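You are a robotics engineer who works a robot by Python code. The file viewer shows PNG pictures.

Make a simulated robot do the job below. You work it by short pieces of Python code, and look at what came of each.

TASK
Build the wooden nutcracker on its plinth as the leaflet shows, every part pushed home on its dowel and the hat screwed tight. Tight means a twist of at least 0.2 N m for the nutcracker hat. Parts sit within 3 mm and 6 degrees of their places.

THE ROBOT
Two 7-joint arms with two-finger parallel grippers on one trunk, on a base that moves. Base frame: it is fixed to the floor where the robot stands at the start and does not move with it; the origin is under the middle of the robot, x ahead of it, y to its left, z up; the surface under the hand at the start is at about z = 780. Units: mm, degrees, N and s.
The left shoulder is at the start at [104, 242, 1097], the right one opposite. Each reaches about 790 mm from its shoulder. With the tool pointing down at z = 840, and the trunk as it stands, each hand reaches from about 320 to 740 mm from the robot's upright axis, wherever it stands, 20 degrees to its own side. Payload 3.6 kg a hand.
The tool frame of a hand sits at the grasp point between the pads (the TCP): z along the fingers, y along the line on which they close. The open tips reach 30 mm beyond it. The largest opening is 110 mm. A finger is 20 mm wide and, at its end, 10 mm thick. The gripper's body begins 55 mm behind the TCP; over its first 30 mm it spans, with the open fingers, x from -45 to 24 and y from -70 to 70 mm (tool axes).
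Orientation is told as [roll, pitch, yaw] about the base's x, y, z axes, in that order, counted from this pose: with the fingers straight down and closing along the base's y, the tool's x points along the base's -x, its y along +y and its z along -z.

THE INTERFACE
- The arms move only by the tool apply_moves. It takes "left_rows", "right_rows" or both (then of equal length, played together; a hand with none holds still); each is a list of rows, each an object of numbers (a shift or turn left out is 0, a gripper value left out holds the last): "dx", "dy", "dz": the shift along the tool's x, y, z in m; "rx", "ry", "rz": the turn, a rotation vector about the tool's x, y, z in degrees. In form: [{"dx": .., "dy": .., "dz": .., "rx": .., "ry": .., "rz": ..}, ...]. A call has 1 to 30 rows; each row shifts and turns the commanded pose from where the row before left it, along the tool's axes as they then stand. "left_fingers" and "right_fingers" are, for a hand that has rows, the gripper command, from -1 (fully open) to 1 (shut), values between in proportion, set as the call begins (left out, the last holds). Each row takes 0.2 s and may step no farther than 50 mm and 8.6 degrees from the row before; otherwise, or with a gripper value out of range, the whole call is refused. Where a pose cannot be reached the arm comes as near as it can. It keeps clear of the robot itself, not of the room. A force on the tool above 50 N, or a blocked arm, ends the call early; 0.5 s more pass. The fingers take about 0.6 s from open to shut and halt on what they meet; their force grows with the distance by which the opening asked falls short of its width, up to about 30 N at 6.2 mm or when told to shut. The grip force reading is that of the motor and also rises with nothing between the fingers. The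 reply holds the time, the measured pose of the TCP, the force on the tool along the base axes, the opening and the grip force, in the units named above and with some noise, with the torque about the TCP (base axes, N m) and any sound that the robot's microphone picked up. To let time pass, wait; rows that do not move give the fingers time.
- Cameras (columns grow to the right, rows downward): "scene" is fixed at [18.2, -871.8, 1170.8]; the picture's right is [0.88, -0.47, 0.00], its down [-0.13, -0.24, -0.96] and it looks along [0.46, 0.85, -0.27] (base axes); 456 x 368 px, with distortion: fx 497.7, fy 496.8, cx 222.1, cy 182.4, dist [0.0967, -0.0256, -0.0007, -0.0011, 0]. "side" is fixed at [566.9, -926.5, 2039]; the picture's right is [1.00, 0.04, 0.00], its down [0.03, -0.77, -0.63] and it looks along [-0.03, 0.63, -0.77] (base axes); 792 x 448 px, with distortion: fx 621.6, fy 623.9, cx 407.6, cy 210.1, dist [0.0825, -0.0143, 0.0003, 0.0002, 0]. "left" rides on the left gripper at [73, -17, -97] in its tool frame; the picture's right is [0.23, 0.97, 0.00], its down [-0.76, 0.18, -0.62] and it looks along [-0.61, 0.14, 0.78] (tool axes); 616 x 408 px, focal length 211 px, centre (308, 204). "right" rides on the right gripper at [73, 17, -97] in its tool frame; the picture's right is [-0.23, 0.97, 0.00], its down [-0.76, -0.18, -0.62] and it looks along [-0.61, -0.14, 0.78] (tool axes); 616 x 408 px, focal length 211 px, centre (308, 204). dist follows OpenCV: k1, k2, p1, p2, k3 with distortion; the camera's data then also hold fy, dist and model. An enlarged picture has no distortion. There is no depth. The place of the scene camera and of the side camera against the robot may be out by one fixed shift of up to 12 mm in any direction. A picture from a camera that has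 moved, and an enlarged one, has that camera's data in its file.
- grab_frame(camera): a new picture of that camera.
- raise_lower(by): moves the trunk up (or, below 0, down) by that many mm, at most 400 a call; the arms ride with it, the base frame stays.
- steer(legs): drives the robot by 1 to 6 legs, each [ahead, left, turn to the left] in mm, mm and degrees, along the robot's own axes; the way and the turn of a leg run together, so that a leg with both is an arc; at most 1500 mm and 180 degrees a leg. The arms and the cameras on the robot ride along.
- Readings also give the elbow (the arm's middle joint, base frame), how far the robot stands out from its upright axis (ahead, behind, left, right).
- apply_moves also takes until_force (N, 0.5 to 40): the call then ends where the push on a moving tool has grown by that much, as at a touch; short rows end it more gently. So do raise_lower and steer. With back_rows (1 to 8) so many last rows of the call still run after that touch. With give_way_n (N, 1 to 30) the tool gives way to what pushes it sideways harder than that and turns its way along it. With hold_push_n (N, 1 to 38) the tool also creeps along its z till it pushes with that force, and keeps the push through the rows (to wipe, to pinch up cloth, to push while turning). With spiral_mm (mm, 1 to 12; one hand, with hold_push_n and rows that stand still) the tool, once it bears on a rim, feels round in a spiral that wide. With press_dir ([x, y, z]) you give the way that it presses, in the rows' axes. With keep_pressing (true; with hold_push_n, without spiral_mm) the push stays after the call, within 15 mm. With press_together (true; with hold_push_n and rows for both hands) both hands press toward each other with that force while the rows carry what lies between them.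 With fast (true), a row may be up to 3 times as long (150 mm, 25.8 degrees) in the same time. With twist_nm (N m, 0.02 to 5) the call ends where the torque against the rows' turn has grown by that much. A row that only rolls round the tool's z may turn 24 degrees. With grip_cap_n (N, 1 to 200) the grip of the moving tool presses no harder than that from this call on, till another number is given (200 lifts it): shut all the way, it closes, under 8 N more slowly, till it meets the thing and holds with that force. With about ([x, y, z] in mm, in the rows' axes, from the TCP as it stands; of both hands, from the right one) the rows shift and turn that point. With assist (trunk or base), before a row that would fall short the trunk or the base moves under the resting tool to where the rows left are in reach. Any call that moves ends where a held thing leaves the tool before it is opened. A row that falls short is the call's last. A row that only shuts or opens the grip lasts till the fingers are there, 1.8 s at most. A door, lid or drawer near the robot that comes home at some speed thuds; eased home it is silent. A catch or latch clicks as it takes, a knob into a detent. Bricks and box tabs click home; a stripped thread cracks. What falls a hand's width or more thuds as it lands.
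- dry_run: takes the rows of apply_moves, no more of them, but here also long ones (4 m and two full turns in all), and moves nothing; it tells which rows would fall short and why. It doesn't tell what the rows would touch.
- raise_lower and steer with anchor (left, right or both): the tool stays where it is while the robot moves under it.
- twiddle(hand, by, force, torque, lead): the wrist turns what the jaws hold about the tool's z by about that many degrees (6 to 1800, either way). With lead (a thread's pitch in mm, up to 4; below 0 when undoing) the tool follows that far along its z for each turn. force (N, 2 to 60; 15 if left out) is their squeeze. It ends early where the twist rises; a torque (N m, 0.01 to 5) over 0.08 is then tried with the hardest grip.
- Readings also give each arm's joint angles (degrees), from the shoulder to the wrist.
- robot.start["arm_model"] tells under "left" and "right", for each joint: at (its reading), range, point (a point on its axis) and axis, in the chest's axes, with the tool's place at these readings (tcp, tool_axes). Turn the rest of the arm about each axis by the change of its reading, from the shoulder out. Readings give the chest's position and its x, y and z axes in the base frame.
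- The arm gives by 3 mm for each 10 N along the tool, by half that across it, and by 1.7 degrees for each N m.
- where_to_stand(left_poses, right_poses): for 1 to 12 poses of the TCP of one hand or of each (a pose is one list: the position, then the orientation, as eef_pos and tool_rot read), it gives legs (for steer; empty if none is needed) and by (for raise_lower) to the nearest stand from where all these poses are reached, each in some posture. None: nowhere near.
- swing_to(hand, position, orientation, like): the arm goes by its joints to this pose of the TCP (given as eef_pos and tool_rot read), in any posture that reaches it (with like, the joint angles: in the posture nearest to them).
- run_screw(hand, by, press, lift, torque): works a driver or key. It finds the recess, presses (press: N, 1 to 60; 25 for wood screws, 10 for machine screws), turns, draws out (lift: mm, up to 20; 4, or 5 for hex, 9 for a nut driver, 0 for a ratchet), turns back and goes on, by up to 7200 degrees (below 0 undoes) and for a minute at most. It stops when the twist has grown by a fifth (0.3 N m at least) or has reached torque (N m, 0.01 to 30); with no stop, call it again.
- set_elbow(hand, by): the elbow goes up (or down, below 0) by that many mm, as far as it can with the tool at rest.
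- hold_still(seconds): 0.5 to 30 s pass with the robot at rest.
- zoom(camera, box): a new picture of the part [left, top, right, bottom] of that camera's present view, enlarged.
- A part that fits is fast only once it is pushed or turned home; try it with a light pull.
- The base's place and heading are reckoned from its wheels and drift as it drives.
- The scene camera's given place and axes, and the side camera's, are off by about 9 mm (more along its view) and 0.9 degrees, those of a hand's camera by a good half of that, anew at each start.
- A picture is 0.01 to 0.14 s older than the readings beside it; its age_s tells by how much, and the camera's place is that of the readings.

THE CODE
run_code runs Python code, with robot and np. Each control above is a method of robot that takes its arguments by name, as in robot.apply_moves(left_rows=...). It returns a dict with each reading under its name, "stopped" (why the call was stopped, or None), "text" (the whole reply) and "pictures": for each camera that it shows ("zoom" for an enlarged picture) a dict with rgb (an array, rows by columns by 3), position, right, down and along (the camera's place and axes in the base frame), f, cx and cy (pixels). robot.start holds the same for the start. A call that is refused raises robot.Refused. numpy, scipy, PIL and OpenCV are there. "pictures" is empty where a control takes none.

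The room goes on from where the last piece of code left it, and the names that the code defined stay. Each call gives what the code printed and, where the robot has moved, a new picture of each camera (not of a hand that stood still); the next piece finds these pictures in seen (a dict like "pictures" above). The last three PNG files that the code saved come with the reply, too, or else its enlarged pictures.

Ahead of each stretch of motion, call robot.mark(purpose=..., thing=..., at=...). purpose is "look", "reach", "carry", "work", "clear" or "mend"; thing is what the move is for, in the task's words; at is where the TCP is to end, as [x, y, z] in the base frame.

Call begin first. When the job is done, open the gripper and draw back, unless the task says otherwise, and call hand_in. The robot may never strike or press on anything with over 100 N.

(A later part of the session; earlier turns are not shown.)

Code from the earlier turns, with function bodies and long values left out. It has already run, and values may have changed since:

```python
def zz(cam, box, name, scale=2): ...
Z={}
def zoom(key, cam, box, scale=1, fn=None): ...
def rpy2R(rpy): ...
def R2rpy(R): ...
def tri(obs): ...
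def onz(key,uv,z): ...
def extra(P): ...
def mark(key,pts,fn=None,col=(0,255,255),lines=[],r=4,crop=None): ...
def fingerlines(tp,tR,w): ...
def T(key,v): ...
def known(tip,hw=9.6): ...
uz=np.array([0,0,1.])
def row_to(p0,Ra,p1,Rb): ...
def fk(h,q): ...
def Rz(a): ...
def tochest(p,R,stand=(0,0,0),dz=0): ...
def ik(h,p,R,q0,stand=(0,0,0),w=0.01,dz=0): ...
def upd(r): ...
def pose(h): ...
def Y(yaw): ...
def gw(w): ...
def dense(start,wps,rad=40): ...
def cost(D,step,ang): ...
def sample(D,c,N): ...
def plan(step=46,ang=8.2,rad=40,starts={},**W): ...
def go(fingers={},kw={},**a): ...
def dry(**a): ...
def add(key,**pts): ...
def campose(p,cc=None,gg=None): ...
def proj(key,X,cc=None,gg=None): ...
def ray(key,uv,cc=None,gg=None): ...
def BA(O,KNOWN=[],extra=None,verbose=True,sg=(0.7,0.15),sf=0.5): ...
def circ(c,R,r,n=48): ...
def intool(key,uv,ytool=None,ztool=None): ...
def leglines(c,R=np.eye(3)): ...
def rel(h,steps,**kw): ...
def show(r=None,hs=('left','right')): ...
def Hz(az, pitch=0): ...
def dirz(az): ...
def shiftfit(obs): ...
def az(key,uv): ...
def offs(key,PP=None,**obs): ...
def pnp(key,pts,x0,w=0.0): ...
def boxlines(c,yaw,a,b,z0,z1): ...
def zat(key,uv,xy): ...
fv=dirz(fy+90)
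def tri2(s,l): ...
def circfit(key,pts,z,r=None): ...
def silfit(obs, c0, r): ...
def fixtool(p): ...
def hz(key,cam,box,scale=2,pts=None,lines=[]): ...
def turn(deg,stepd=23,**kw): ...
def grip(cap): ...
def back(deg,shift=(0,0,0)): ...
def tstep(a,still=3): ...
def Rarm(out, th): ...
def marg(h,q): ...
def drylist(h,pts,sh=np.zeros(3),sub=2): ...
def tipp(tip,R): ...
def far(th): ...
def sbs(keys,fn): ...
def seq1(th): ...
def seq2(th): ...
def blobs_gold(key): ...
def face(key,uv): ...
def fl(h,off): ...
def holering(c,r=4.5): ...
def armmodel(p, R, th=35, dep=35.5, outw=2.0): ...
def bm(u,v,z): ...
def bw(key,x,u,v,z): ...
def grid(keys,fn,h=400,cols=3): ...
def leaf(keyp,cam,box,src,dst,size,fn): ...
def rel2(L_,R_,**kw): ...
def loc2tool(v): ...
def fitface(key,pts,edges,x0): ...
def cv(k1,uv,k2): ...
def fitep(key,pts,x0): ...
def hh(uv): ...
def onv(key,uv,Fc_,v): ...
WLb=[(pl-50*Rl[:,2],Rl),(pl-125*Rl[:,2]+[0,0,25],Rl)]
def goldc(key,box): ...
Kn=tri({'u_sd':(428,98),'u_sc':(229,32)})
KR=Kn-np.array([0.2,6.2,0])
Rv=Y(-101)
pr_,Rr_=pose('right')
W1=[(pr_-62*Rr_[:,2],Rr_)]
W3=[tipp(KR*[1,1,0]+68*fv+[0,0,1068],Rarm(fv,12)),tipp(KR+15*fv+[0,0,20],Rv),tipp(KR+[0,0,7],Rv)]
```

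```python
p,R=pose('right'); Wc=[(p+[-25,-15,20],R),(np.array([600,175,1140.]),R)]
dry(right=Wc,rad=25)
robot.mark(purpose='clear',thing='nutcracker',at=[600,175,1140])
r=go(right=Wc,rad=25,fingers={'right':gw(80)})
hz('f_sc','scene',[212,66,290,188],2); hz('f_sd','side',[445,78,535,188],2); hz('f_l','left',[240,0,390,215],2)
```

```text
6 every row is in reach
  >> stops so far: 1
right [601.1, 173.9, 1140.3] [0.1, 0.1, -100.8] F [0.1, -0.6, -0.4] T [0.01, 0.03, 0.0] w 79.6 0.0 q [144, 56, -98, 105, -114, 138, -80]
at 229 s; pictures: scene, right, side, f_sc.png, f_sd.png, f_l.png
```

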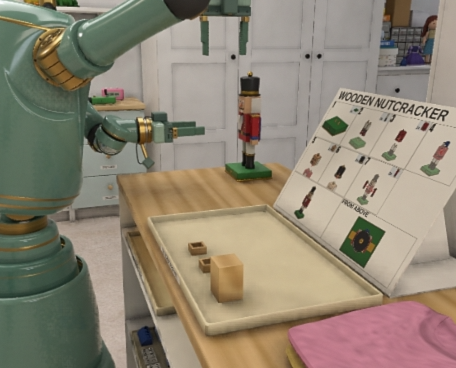

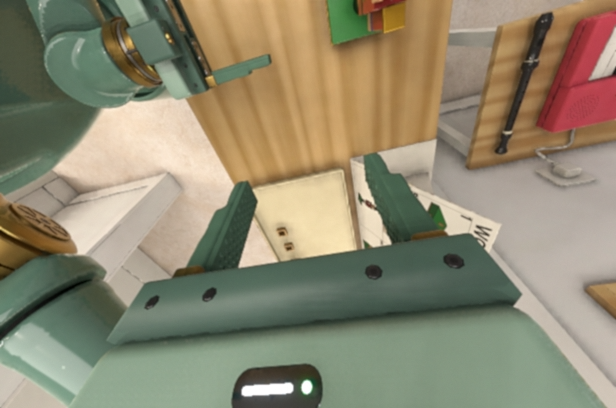

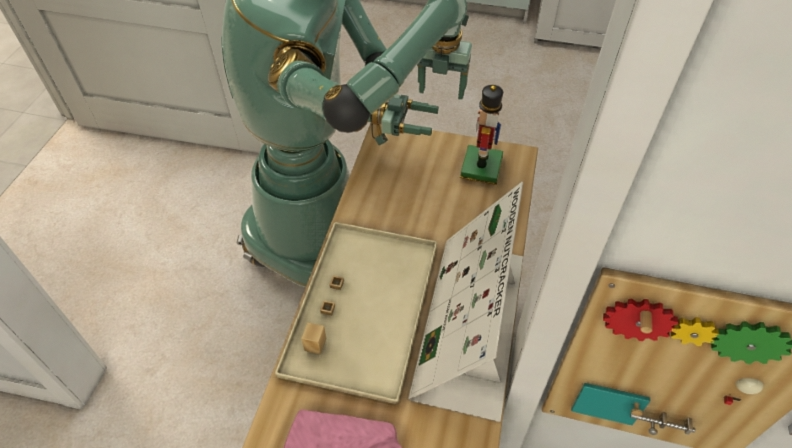

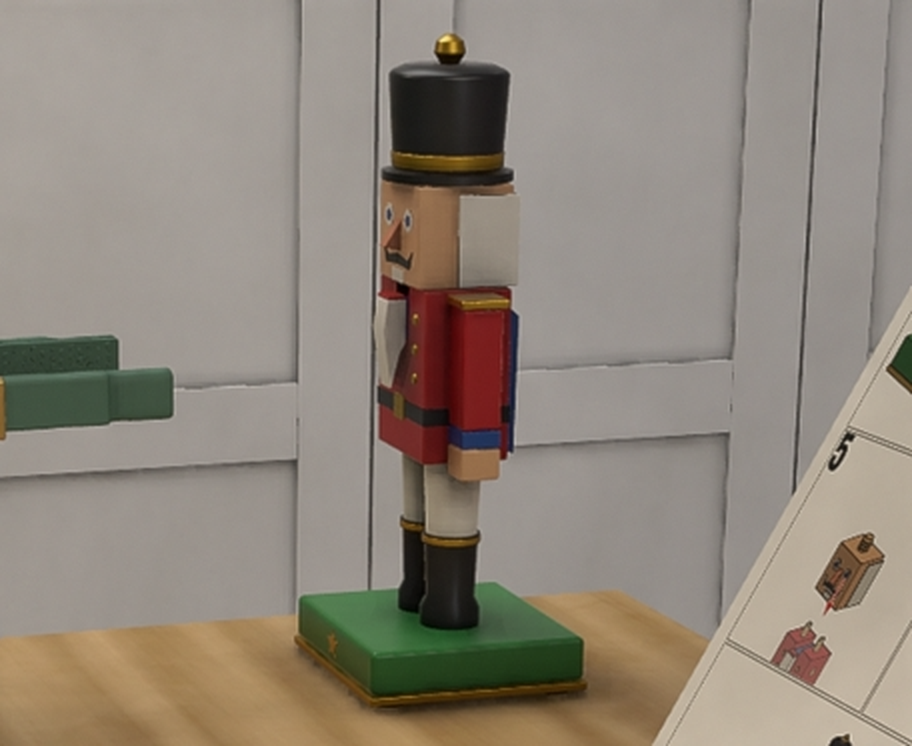

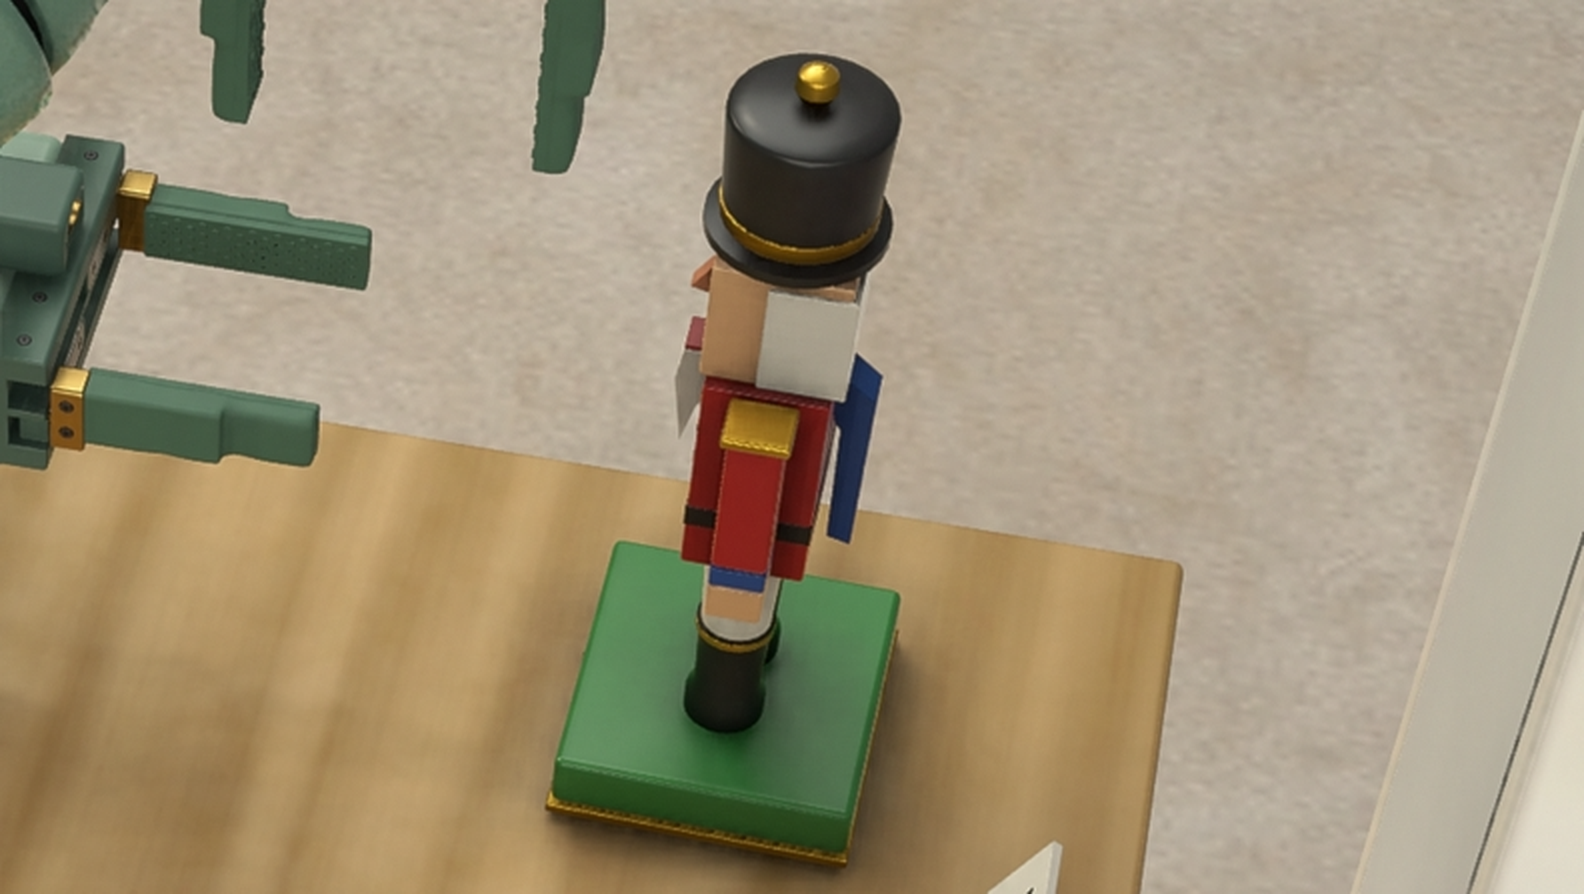

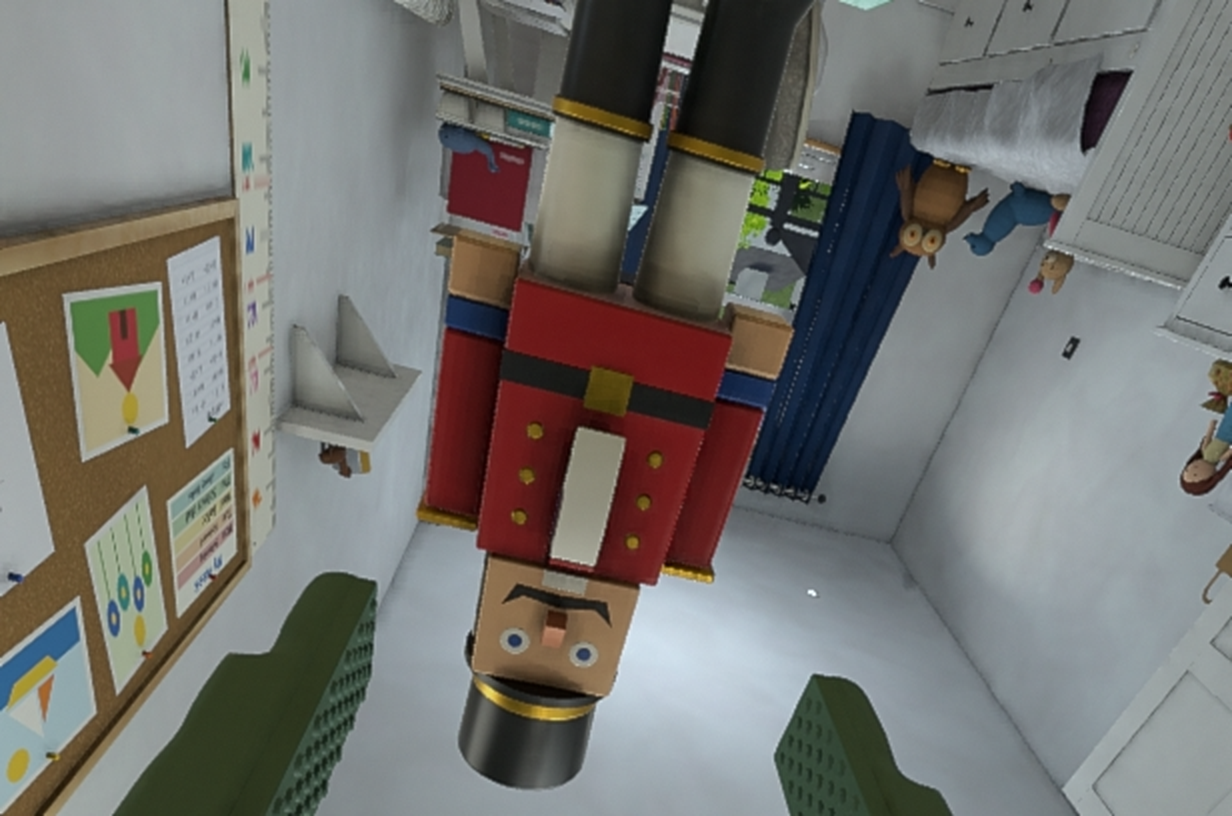

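```python
mm=tri({'f_sd':(545,803),'f_sc':(370,703)}); pm=tri({'f_sd':(848,861),'f_sc':(587,683)})
a=onz('f_sd',(545,803),783.5); b=onz('f_sd',(848,861),783.5)
d=(b-a)/np.linalg.norm(b-a); n=np.cross(uz,d); ctr=(a+b)/2+55*n
print('plinth',a,b,mm,pm,'yaw',np.degrees(np.arctan2(d[1],d[0])),'centre',ctr)
print('knob',tri({'f_sd':(820,65),'f_sc':(450,33)}))
def yawof(key,u1,u2,z): e=onz(key,u2,z)-onz(key,u1,z); return np.degrees(np.arctan2(e[1],e[0]))
print('body yaw',yawof('f_sd',(681,559),(803,581),881),'head yaw',yawof('f_sd',(757,386),(846,401),958),'epaulette',yawof('f_sd',(721,440),(792,452),955))
c=tri({'f_sd':(681,559),'f_sc':(423,464)}); print('body front-bottom corner (u,v,z)',(c-ctr)@d,(c-ctr)@n,c[2])
c=tri({'f_sd':(792,452),'f_sc':(510,300)}); print('epaulette outer back corner',(c-ctr)@d,(c-ctr)@n,c[2])
c=tri({'f_sd':(758,625),'f_sc':(499,478)}); print('hand outer back bottom corner',(c-ctr)@d,(c-ctr)@n,c[2])
```

```text
plinth [667.22 228.43 783.5 ] [767.01 208.11 783.5 ] [667.42 229.31 782.34] [767.01 208.55 783.13] yaw -11.505248966938558 centre [728.08 272.16 783.5 ]
knob [ 728.23  272.26 1062.53]
body yaw -11.261807114442368 head yaw -10.741448830007258 epaulette -10.644518068818265
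body front-bottom corner (u,v,z) -19.073419265720005 -29.239625468027388 881.0200638837082
epaulette outer back corner 11.82911994410758 -49.20761361830162 954.2786174683613
hand outer back bottom corner 9.400378234162378 -47.821607170135415 876.8682456526564
at 229 s; pictures: none, as the robot has not moved
```

Request:
hand_in()

```text
Handed in.
```

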